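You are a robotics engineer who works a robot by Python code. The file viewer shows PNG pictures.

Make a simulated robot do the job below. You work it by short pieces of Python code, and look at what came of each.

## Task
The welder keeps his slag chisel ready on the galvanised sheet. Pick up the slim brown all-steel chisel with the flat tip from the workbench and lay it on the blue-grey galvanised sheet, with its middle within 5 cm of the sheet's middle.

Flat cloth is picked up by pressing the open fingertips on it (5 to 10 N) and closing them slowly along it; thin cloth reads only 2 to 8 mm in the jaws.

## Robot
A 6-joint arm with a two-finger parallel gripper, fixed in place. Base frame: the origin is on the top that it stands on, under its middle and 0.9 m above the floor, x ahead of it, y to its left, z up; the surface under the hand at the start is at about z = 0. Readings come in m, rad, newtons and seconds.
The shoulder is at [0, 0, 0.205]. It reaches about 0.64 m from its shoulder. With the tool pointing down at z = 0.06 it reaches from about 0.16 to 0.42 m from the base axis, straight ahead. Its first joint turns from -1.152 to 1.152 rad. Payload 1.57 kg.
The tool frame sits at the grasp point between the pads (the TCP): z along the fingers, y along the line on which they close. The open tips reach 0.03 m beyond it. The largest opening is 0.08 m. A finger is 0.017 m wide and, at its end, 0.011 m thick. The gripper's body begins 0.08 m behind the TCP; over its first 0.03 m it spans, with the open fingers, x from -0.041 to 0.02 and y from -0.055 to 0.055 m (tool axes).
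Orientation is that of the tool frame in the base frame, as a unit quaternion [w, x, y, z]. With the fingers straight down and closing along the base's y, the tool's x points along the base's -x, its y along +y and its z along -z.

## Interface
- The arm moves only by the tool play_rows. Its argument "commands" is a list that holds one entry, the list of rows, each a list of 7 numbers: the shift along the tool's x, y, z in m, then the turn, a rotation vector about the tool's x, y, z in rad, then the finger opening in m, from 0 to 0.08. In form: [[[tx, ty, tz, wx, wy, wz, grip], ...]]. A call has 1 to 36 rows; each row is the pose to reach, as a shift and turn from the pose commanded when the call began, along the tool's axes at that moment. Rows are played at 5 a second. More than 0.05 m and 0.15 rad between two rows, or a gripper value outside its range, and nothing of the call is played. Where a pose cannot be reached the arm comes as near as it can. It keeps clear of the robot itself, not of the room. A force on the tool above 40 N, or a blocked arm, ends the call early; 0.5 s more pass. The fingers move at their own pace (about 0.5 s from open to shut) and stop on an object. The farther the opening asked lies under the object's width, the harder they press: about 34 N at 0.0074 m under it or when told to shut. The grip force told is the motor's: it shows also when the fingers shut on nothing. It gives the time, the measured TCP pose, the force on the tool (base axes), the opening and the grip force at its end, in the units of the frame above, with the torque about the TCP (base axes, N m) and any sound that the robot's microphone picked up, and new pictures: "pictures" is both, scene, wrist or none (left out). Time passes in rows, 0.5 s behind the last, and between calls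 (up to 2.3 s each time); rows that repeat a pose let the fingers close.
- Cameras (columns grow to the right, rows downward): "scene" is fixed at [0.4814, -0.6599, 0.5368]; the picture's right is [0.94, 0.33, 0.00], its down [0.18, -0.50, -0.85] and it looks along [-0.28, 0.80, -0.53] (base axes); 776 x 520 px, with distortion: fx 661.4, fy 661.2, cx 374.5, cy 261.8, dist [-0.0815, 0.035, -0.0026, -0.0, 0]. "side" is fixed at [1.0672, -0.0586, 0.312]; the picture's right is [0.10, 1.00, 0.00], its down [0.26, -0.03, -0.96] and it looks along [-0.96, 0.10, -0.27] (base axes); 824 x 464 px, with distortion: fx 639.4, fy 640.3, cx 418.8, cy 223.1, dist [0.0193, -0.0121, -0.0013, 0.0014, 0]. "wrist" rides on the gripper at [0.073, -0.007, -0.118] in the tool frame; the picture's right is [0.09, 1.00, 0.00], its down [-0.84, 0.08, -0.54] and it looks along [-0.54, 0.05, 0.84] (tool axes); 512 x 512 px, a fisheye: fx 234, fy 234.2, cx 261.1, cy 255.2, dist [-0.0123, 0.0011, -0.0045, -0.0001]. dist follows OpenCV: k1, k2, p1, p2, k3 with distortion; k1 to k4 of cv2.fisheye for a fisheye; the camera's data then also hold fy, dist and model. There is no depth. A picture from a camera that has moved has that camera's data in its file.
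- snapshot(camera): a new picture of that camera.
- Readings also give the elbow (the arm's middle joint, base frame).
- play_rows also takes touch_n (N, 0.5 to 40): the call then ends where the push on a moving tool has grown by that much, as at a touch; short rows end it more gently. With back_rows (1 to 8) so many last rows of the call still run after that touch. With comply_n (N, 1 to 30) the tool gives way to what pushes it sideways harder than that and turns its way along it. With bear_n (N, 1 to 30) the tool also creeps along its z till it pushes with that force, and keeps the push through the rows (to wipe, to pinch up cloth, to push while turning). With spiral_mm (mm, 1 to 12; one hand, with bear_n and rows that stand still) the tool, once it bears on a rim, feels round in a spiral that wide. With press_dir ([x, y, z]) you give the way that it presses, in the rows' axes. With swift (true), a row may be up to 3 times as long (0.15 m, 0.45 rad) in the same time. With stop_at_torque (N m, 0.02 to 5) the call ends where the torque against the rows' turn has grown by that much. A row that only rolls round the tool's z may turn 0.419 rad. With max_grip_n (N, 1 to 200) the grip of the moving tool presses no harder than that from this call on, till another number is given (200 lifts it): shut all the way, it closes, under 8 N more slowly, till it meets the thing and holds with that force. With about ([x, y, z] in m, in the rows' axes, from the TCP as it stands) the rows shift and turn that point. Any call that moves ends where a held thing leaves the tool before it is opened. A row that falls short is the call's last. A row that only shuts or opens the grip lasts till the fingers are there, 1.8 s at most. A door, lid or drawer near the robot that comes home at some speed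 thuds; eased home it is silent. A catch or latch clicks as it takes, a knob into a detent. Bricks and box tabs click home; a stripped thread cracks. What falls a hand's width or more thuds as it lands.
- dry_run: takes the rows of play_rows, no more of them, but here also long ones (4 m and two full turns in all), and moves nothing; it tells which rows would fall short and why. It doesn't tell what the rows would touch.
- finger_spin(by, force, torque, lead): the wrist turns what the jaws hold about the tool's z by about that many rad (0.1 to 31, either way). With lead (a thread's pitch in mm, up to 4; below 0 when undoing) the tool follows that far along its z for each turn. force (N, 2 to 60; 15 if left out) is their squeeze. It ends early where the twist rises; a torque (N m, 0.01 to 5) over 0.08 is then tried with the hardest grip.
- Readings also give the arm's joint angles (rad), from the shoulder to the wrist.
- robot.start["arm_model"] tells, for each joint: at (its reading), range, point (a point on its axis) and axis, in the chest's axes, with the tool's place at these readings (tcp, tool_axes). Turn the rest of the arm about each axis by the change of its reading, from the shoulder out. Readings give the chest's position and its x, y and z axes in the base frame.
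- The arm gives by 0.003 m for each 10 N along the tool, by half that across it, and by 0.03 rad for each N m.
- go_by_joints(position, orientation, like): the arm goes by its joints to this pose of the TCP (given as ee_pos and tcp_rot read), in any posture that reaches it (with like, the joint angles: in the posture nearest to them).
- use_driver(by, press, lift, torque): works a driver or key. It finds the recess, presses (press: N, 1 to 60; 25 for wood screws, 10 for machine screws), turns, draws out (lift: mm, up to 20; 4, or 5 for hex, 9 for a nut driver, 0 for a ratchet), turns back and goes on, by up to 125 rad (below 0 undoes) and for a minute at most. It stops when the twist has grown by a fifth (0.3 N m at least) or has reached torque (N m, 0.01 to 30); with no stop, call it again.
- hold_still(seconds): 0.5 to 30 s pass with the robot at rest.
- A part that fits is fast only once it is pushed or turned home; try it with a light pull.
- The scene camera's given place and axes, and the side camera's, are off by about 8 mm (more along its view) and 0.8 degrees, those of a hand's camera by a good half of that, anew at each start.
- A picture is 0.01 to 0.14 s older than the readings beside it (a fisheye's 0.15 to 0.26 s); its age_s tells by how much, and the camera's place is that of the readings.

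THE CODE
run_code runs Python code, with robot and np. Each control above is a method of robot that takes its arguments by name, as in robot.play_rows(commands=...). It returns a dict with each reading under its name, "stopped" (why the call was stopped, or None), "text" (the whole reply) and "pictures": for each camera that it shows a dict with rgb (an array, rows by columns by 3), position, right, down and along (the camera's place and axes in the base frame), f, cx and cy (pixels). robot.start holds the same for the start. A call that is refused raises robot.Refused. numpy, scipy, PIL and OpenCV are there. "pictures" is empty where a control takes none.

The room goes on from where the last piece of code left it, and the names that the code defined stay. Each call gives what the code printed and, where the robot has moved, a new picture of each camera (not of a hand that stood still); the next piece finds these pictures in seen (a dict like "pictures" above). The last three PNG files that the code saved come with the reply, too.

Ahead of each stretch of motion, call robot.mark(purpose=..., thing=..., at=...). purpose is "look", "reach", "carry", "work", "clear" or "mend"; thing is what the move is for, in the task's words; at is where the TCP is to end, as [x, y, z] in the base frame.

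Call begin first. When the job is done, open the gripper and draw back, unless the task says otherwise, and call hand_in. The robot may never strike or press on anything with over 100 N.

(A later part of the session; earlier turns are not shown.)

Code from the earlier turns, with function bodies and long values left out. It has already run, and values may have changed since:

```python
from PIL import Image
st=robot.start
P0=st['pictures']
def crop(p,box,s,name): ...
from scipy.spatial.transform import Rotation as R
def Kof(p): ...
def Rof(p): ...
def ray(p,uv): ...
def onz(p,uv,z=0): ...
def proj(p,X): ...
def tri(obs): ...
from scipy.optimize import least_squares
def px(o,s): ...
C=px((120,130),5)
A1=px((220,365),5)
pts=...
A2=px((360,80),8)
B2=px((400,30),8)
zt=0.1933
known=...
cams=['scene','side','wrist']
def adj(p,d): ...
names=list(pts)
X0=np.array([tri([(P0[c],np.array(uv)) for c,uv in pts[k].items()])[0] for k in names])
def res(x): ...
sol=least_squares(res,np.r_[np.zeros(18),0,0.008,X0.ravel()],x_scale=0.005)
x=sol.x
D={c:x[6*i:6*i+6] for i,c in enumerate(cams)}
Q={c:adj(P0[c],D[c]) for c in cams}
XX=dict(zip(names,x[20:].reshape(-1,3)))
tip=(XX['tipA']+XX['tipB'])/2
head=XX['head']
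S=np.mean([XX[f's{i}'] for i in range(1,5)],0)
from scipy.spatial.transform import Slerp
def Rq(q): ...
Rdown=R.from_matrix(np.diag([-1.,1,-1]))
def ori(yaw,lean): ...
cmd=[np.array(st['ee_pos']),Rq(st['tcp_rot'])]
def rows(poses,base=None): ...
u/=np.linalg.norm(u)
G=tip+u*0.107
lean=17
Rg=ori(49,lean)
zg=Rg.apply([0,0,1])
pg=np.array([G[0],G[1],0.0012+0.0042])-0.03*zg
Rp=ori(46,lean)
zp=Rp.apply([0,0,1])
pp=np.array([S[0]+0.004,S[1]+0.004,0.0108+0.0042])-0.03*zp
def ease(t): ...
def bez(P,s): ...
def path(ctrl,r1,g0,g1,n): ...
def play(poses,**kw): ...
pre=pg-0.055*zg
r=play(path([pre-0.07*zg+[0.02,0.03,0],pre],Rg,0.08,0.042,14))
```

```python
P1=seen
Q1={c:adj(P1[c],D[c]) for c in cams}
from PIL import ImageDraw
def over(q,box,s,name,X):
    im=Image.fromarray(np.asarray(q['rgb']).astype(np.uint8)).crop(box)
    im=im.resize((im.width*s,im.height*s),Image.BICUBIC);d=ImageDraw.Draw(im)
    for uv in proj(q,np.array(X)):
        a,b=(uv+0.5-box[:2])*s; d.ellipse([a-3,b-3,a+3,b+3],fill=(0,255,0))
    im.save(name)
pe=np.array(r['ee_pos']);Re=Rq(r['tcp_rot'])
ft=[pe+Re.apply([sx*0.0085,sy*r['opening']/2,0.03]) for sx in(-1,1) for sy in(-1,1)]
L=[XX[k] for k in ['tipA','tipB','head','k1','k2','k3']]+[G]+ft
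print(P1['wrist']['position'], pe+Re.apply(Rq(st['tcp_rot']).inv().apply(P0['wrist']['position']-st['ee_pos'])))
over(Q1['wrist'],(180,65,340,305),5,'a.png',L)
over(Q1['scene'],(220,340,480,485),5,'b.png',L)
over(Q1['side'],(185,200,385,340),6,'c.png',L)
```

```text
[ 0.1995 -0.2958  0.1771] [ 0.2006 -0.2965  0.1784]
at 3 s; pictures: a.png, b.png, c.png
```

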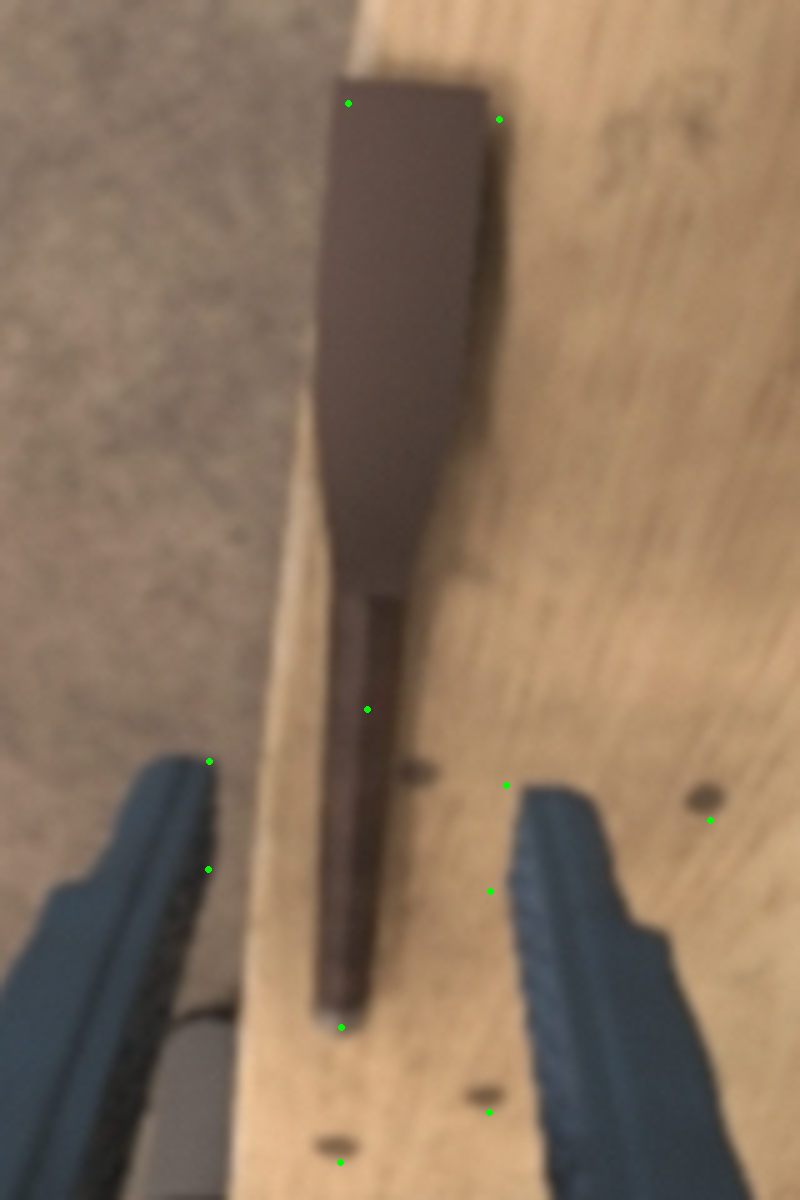

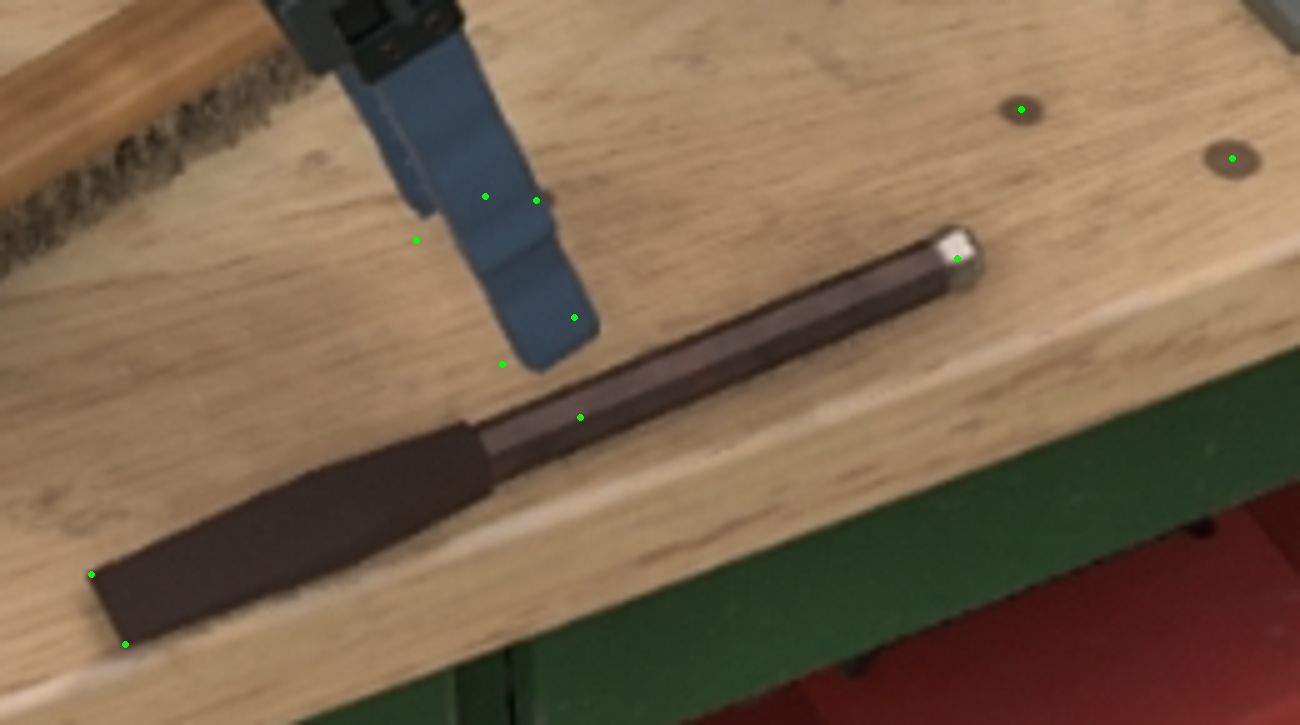

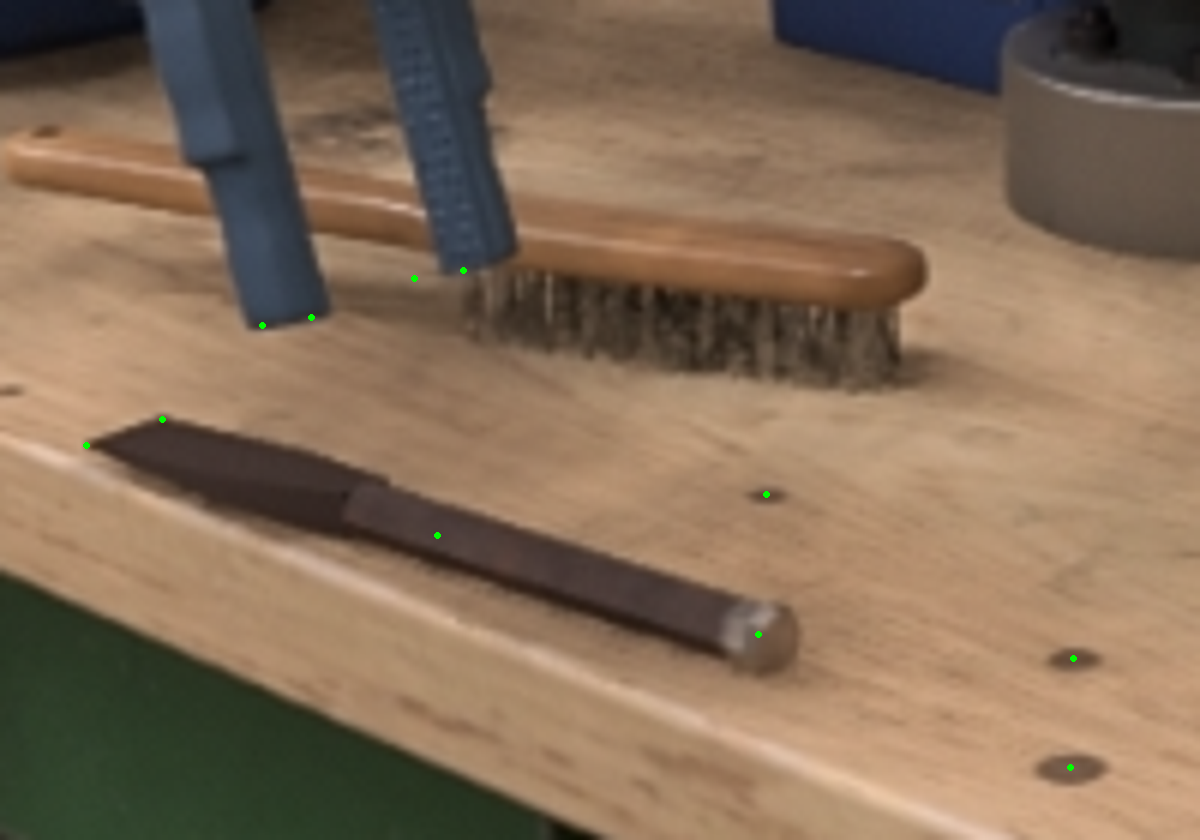

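```python
W=px((180,65),5);A3=px((220,340),5);B3=px((185,200),6)
w1={'k1':W(704,798),'k2':W(484,1095),'k3':W(337,1146),'tipA':W(488,91),'tipB':W(335,78),'head':W(339,1018)}
# finger corners in tool frame (sx: +1 camera side, sy: +1 picture's right), outer offset
fo=[('wrist',W(217,760),1,-1,0),('wrist',W(212,865),-1,-1,0),('wrist',W(521,787),1,1,0),('wrist',W(508,885),-1,1,0),
('scene',A3(421,218),1,1,0.001),('scene',A3(535,375),1,-1,0.010),('scene',A3(602,329),-1,-1,0.010),
('side',B3(441,275),1,1,0),('side',B3(518,258),-1,1,0.010),('side',B3(330,316),-1,-1,0),('side',B3(248,329),1,-1,0.010)]
def res2(y):
    x=y[:-7];dp=y[-7:-4];dr=R.from_rotvec(y[-4:-1]);g=y[-1]
    rr=list(res(x));Qn={c:adj(P1[c],x[6*i:6*i+6]) for i,c in enumerate(cams)}
    q=Qn['wrist'];q['position']=pe+dp+dr.apply(q['position']-pe)
    for k in('right','down','along'): q[k]=dr.apply(q[k])
    X=dict(zip(names,x[20:].reshape(-1,3)))
    for k,uv in w1.items(): rr+=list((proj(q,X[k])[0]-uv)/(0.5 if k[0]=='k' else 1))
    for c,uv,sx,sy,o in fo: rr+=list((proj(Qn[c],pe+dp+(dr*Re).apply([sx*.0085,sy*(g/2+o),.03]))[0]-uv)/0.8)
    rr+=list(dp/0.003)+list(y[-4:-1]/0.008)+[(g-0.041)/0.002]
    return np.array(rr)
s2=least_squares(res2,np.r_[sol.x,np.zeros(6),0.041],x_scale=0.005);y=s2.x
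print(s2.cost,y[-7:],y[18:20],y[:18].reshape(3,6))
X2=dict(zip(names,y[20:-7].reshape(-1,3)))
tip2=(X2['tipA']+X2['tipB'])/2;head2=X2['head'];u2=head2-tip2;print(tip2,head2,np.linalg.norm(u2),np.degrees(np.arctan2(u2[1],u2[0])));u2/=np.linalg.norm(u2)
G2=tip2+0.107*u2
tipnow=pe+y[-7:-4]+(R.from_rotvec(y[-4:-1])*Re).apply([0,0,.03])
delta=np.array([G2[0],G2[1],y[18]+0.0042])-tipnow
print(G2,tipnow,delta,Re.inv().apply(delta))
S2=np.mean([X2[f's{i}'] for i in range(1,5)],0);print(S2)
```

```text
33.94717090132596 [-0.      0.0028  0.0009  0.0046 -0.0059 -0.0025  0.0421] [0.0007 0.0104] [[ 0.0041  0.003   0.0056 -0.0035  0.0039  0.0039]
 [-0.0017  0.0011 -0.0027 -0.0014 -0.0019 -0.0104]
 [ 0.0072 -0.0003  0.0003 -0.0027  0.0025  0.0016]]
[ 0.2089 -0.273   0.0074] [ 0.3426 -0.1192  0.0092] 0.2038078436083434 49.00050452171233
[ 0.2791 -0.1922  0.0083] [ 0.2679 -0.2018  0.0589] [ 0.0112  0.0095 -0.0541] [ 0.002  -0.0023  0.0559]
[0.4292 0.1487 0.0103]
at 3 s; pictures: none, as the robot has not moved
```

```python
pg=cmd[0]+Re.apply([0.002,-0.0017,0.0556]);print(pg)
r=play(path([pg],Rg,0.042,0.042,7))
if not r['stopped'] and np.linalg.norm(r['force'])<5:
    r=play([(pg,Rg,0.02),(pg,Rg,0.0),(pg,Rg,0.0)])
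```

```text
[ 0.2735 -0.1993  0.033 ]
clock: 5.4
ee_pos: [0.2736, -0.1998, 0.0334]
tcp_rot: [0.135, -0.409, 0.9, 0.063]
force: [-0.1, 1.3, 0.5]
ft_torque: [-0.01, -0.02, 0.02]
opening: 0.0408
gripper_force: 0.1
joint angles: [0.707, 0.796, 0.0, 1.422, 0.367, 0.958, -1.78]
elbow: [0.1369, -0.1146, 0.3476]
joints allow a turn about the tool's z of: [4.712, -1.222]
chest position: [-0.0008, 0.0007, 0.2053]
chest axes: [[1.0, 0.0, 0.0], [0.0, 1.0, 0.0], [0.0, 0.0, 1.0]]
aim [ 0.2735 -0.1993  0.033 ] rot err [ 0.0038  0.0006 -0.0017]
clock: 6.5
ee_pos: [0.2737, -0.1998, 0.0333]
tcp_rot: [0.135, -0.409, 0.9, 0.063]
force: [-0.6, 0.3, 1.2]
mean force: [0.0, -0.02, 0.06]
ft_torque: [-0.01, 0.01, 0.01]
opening: 0.0136
gripper_force: 34.0
joint angles: [0.707, 0.796, 0.0, 1.421, 0.367, 0.958, -1.78]
elbow: [0.1369, -0.1146, 0.3476]
joints allow a turn about the tool's z of: [4.712, -1.222]
chest position: [-0.0008, 0.0007, 0.2053]
chest axes: [[1.0, 0.0, 0.0], [0.0, 1.0, 0.0], [0.0, 0.0, 1.0]]
aim [ 0.2735 -0.1993  0.033 ] rot err [ 0.0038  0.0006 -0.0017]
at 7 s; pictures: scene, wrist, side
```

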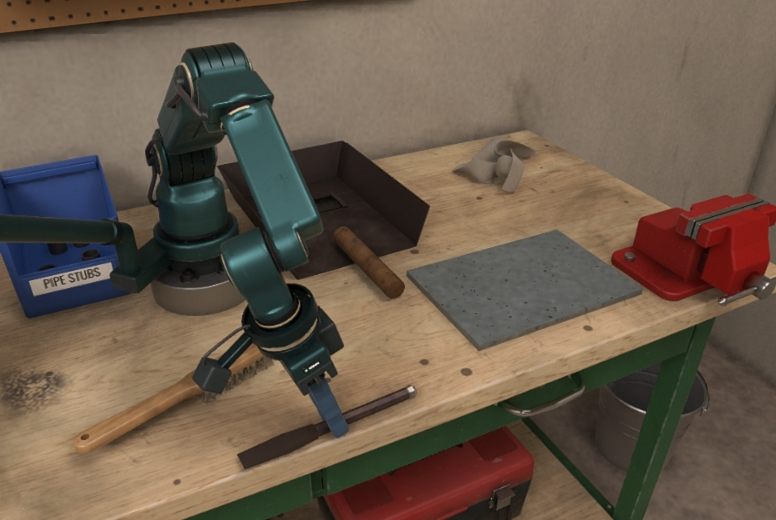

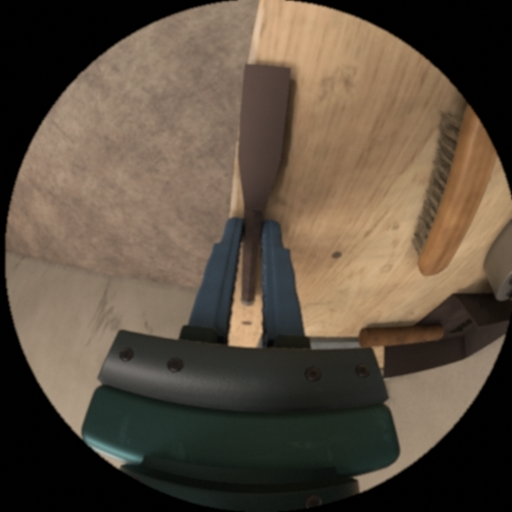

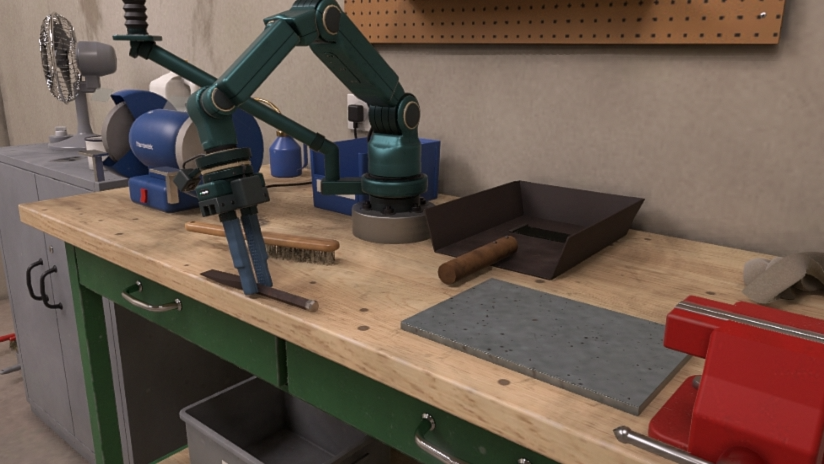

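```python
Pg=seen
Rp=ori(46,lean);zp=Rp.apply([0,0,1])
pp=np.array([S2[0]+0.003,S2[1]+0.003,0])-0.03*zp;pp[2]=pg[2]+0.0097
ab=pp+[0,0,0.016]
ps=path([pg+[-0.005,0.01,0.10],pp+[-0.03,-0.06,0.075],ab],Rp,0,0,18)
print(np.array([p for p,_,_ in ps]))
d=robot.dry_run(commands=[rows(ps)]);print(d['text'])
if 'every row is in reach' in d['text']:
    robot.mark(purpose='carry',thing='chisel',at=[float(v) for v in pp])
    r=play(ps)
```

```text
[[ 0.2734 -0.199   0.0356]
 [ 0.2734 -0.1974  0.0428]
 [ 0.2744 -0.1929  0.0533]
 [ 0.2774 -0.1838  0.0655]
 [ 0.2833 -0.1686  0.0777]
 [ 0.2923 -0.1465  0.0887]
 [ 0.3046 -0.1177  0.0974]
 [ 0.3197 -0.0835  0.1031]
 [ 0.3367 -0.0457  0.1054]
 [ 0.3544 -0.0069  0.1045]
 [ 0.3715  0.0303  0.1006]
 [ 0.3871  0.0638  0.0945]
 [ 0.4003  0.0917  0.0869]
 [ 0.4106  0.1134  0.0788]
 [ 0.418   0.1287  0.071 ]
 [ 0.4227  0.1385  0.0646]
 [ 0.4253  0.1437  0.0602]
 [ 0.4261  0.1454  0.0587]]
every row is in reach
clock: 10.5
ee_pos: [0.4264, 0.1437, 0.0584]
tcp_rot: [0.135, -0.386, 0.911, 0.058]
force: [0.4, 0.5, -1.9]
ft_torque: [-0.02, 0.02, -0.04]
opening: 0.0136
gripper_force: 34.4
joint angles: [-0.353, 1.011, 0.0, 0.873, 0.152, 0.997, -0.515]
elbow: [0.1919, 0.0717, 0.3055]
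joints allow a turn about the tool's z of: [3.491, -2.443]
chest position: [-0.0008, 0.0007, 0.2053]
chest axes: [[1.0, 0.0, 0.0], [0.0, 1.0, 0.0], [0.0, 0.0, 1.0]]
aim [0.4261 0.1454 0.0587] rot err [-0.0003  0.0023 -0.0011]
at 11 s; pictures: scene, wrist, side
```

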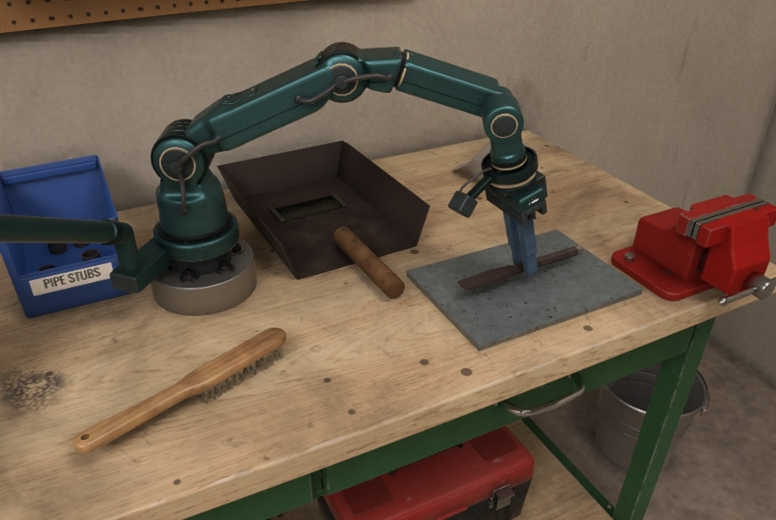

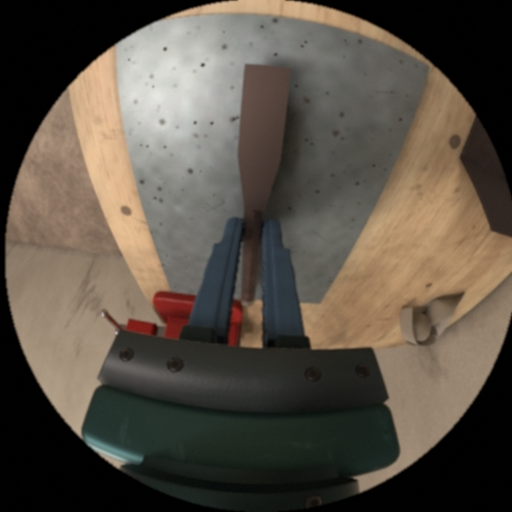

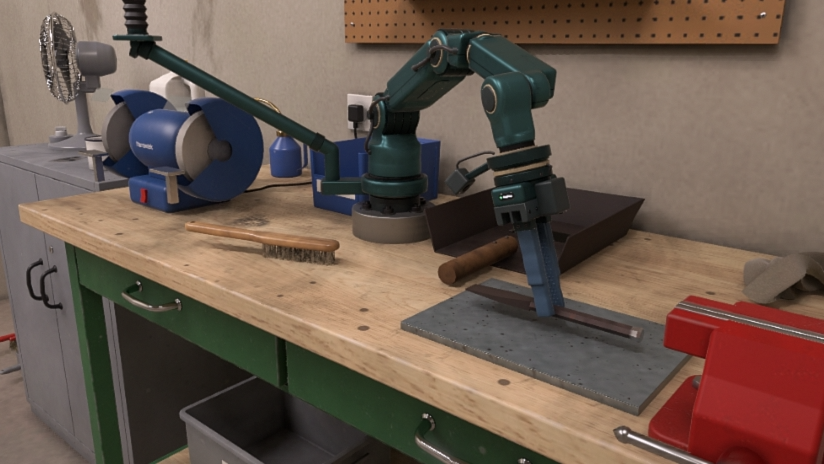

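```python
ps=[(ab-[0,0,dz],Rp,0) for dz in (0.004,0.008,0.0115,0.014,0.0155,0.017,0.0185,0.02)]
r=play(ps,touch_n=3.0)
```

```text
clock: 12.5
ee_pos: [0.4248, 0.144, 0.0432]
tcp_rot: [0.136, -0.386, 0.911, 0.059]
force: [0.5, -0.3, -1.8]
ft_torque: [0.06, 0.0, -0.02]
opening: 0.0136
gripper_force: 33.4
joint angles: [-0.356, 1.031, 0.0, 0.908, 0.159, 0.941, -0.522]
elbow: [0.1959, 0.069, 0.3005]
joints allow a turn about the tool's z of: [3.491, -2.443]
chest position: [-0.0008, 0.0007, 0.2053]
chest axes: [[1.0, 0.0, 0.0], [0.0, 1.0, 0.0], [0.0, 0.0, 1.0]]
stopped in row 7: the force on the tool changed by as much as was asked; the commanded pose now lies on the row's line, as far along as the tool got
aim [0.4261 0.1454 0.0387] rot err [ 0.0023  0.0013 -0.0009]
at 13 s; pictures: scene, wrist, side
```

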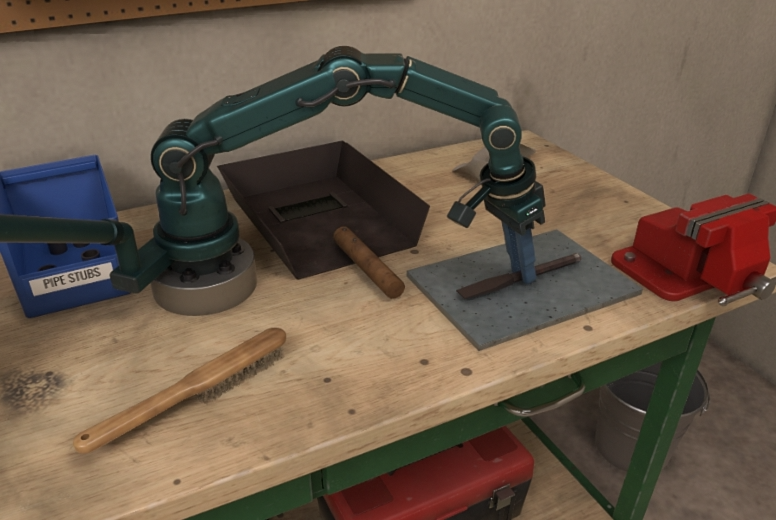

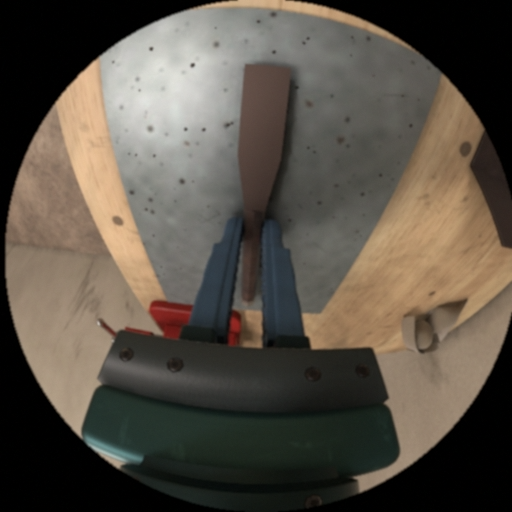

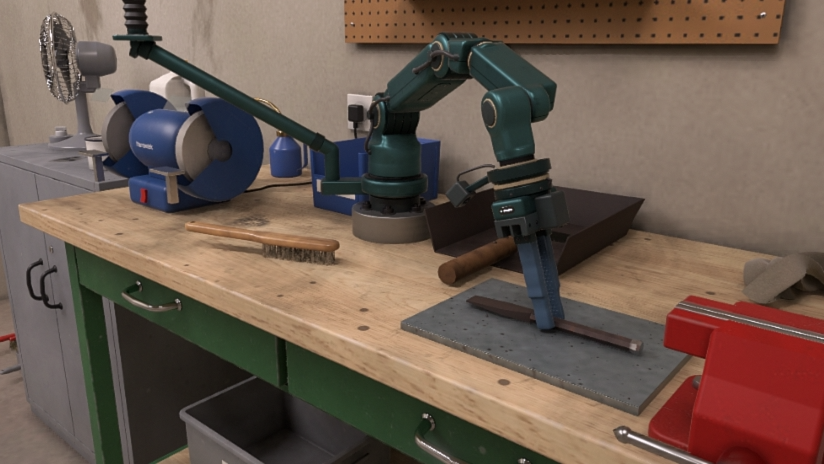

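```python
p0,r0=cmd
end=p0-0.12*zp+[-0.015,-0.005,0]
ps=[(p0,r0,0.022),(p0,r0,0.04),(p0,r0,0.045)]+path([p0-0.06*zp,end],r0,0.045,0.08,8)
d=robot.dry_run(commands=[rows(ps)]);print(d['text'])
if 'every row is in reach' in d['text']:
    robot.mark(purpose='clear',thing='chisel',at=[float(v) for v in end])
    r=play(ps)
```

```text
every row is in reach
clock: 15.6
ee_pos: [0.3859, 0.1145, 0.1569]
tcp_rot: [0.138, -0.385, 0.911, 0.058]
force: [0.9, 0.0, -0.5]
ft_torque: [0.0, 0.0, -0.02]
opening: 0.0785
gripper_force: 0.1
joint angles: [-0.312, 0.63, 0.0, 1.098, 0.152, 1.15, -0.531]
elbow: [0.1469, 0.0463, 0.375]
joints allow a turn about the tool's z of: [3.491, -2.443]
chest position: [-0.0008, 0.0007, 0.2053]
chest axes: [[1.0, 0.0, 0.0], [0.0, 1.0, 0.0], [0.0, 0.0, 1.0]]
aim [0.3854 0.1138 0.158 ] rot err [-0.     -0.0043 -0.0023]
at 16 s; pictures: scene, wrist, side
```

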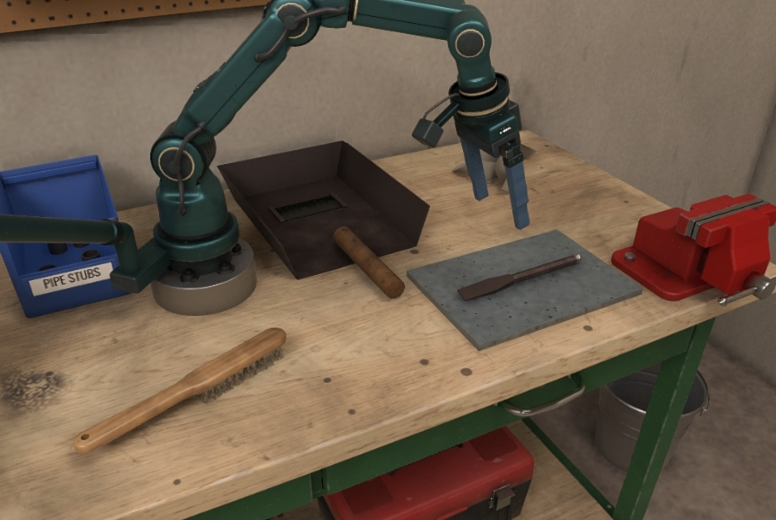

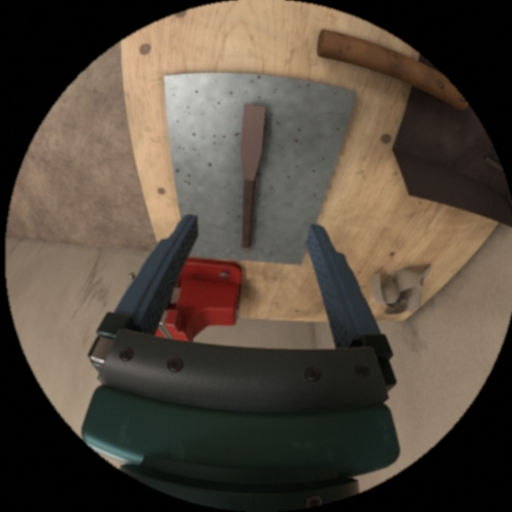

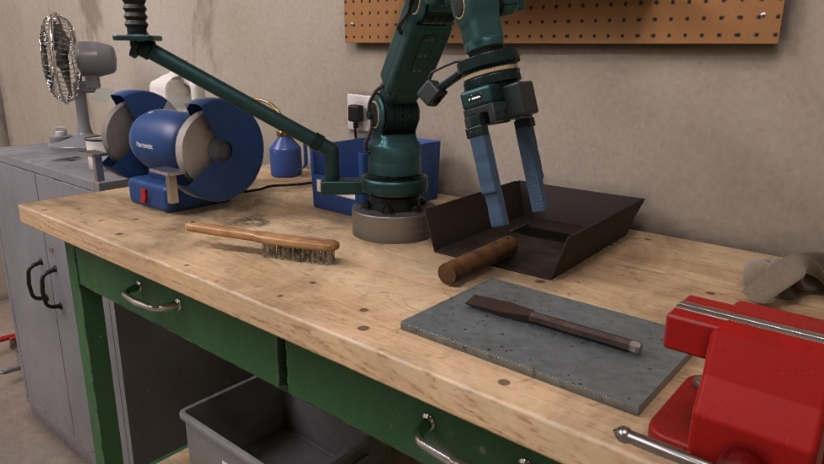

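```python
t,e1=tri([(Q['scene'],np.array([460.5,294.5])),(Q['side'],np.array([470,298.]))])
h,e2=tri([(Q['scene'],np.array([578,258.5])),(Q['side'],np.array([638,348.]))])
print(t,h,e1,e2,(t+h)/2,S,np.linalg.norm(((t+h)/2-S)[:2]))
```

```text
[0.3548 0.0731 0.0183] [0.4986 0.2198 0.0181] [array([-0. , -0.1]), array([-0. ,  0.1])] [array([-0. , -0.3]), array([-0.2,  0.4])] [0.4267 0.1465 0.0182] [0.4282 0.149  0.0108] 0.0029917051121652453
at 16 s; pictures: none, as the robot has not moved
```

Request:
hand_in()

```text
Handed in.
```

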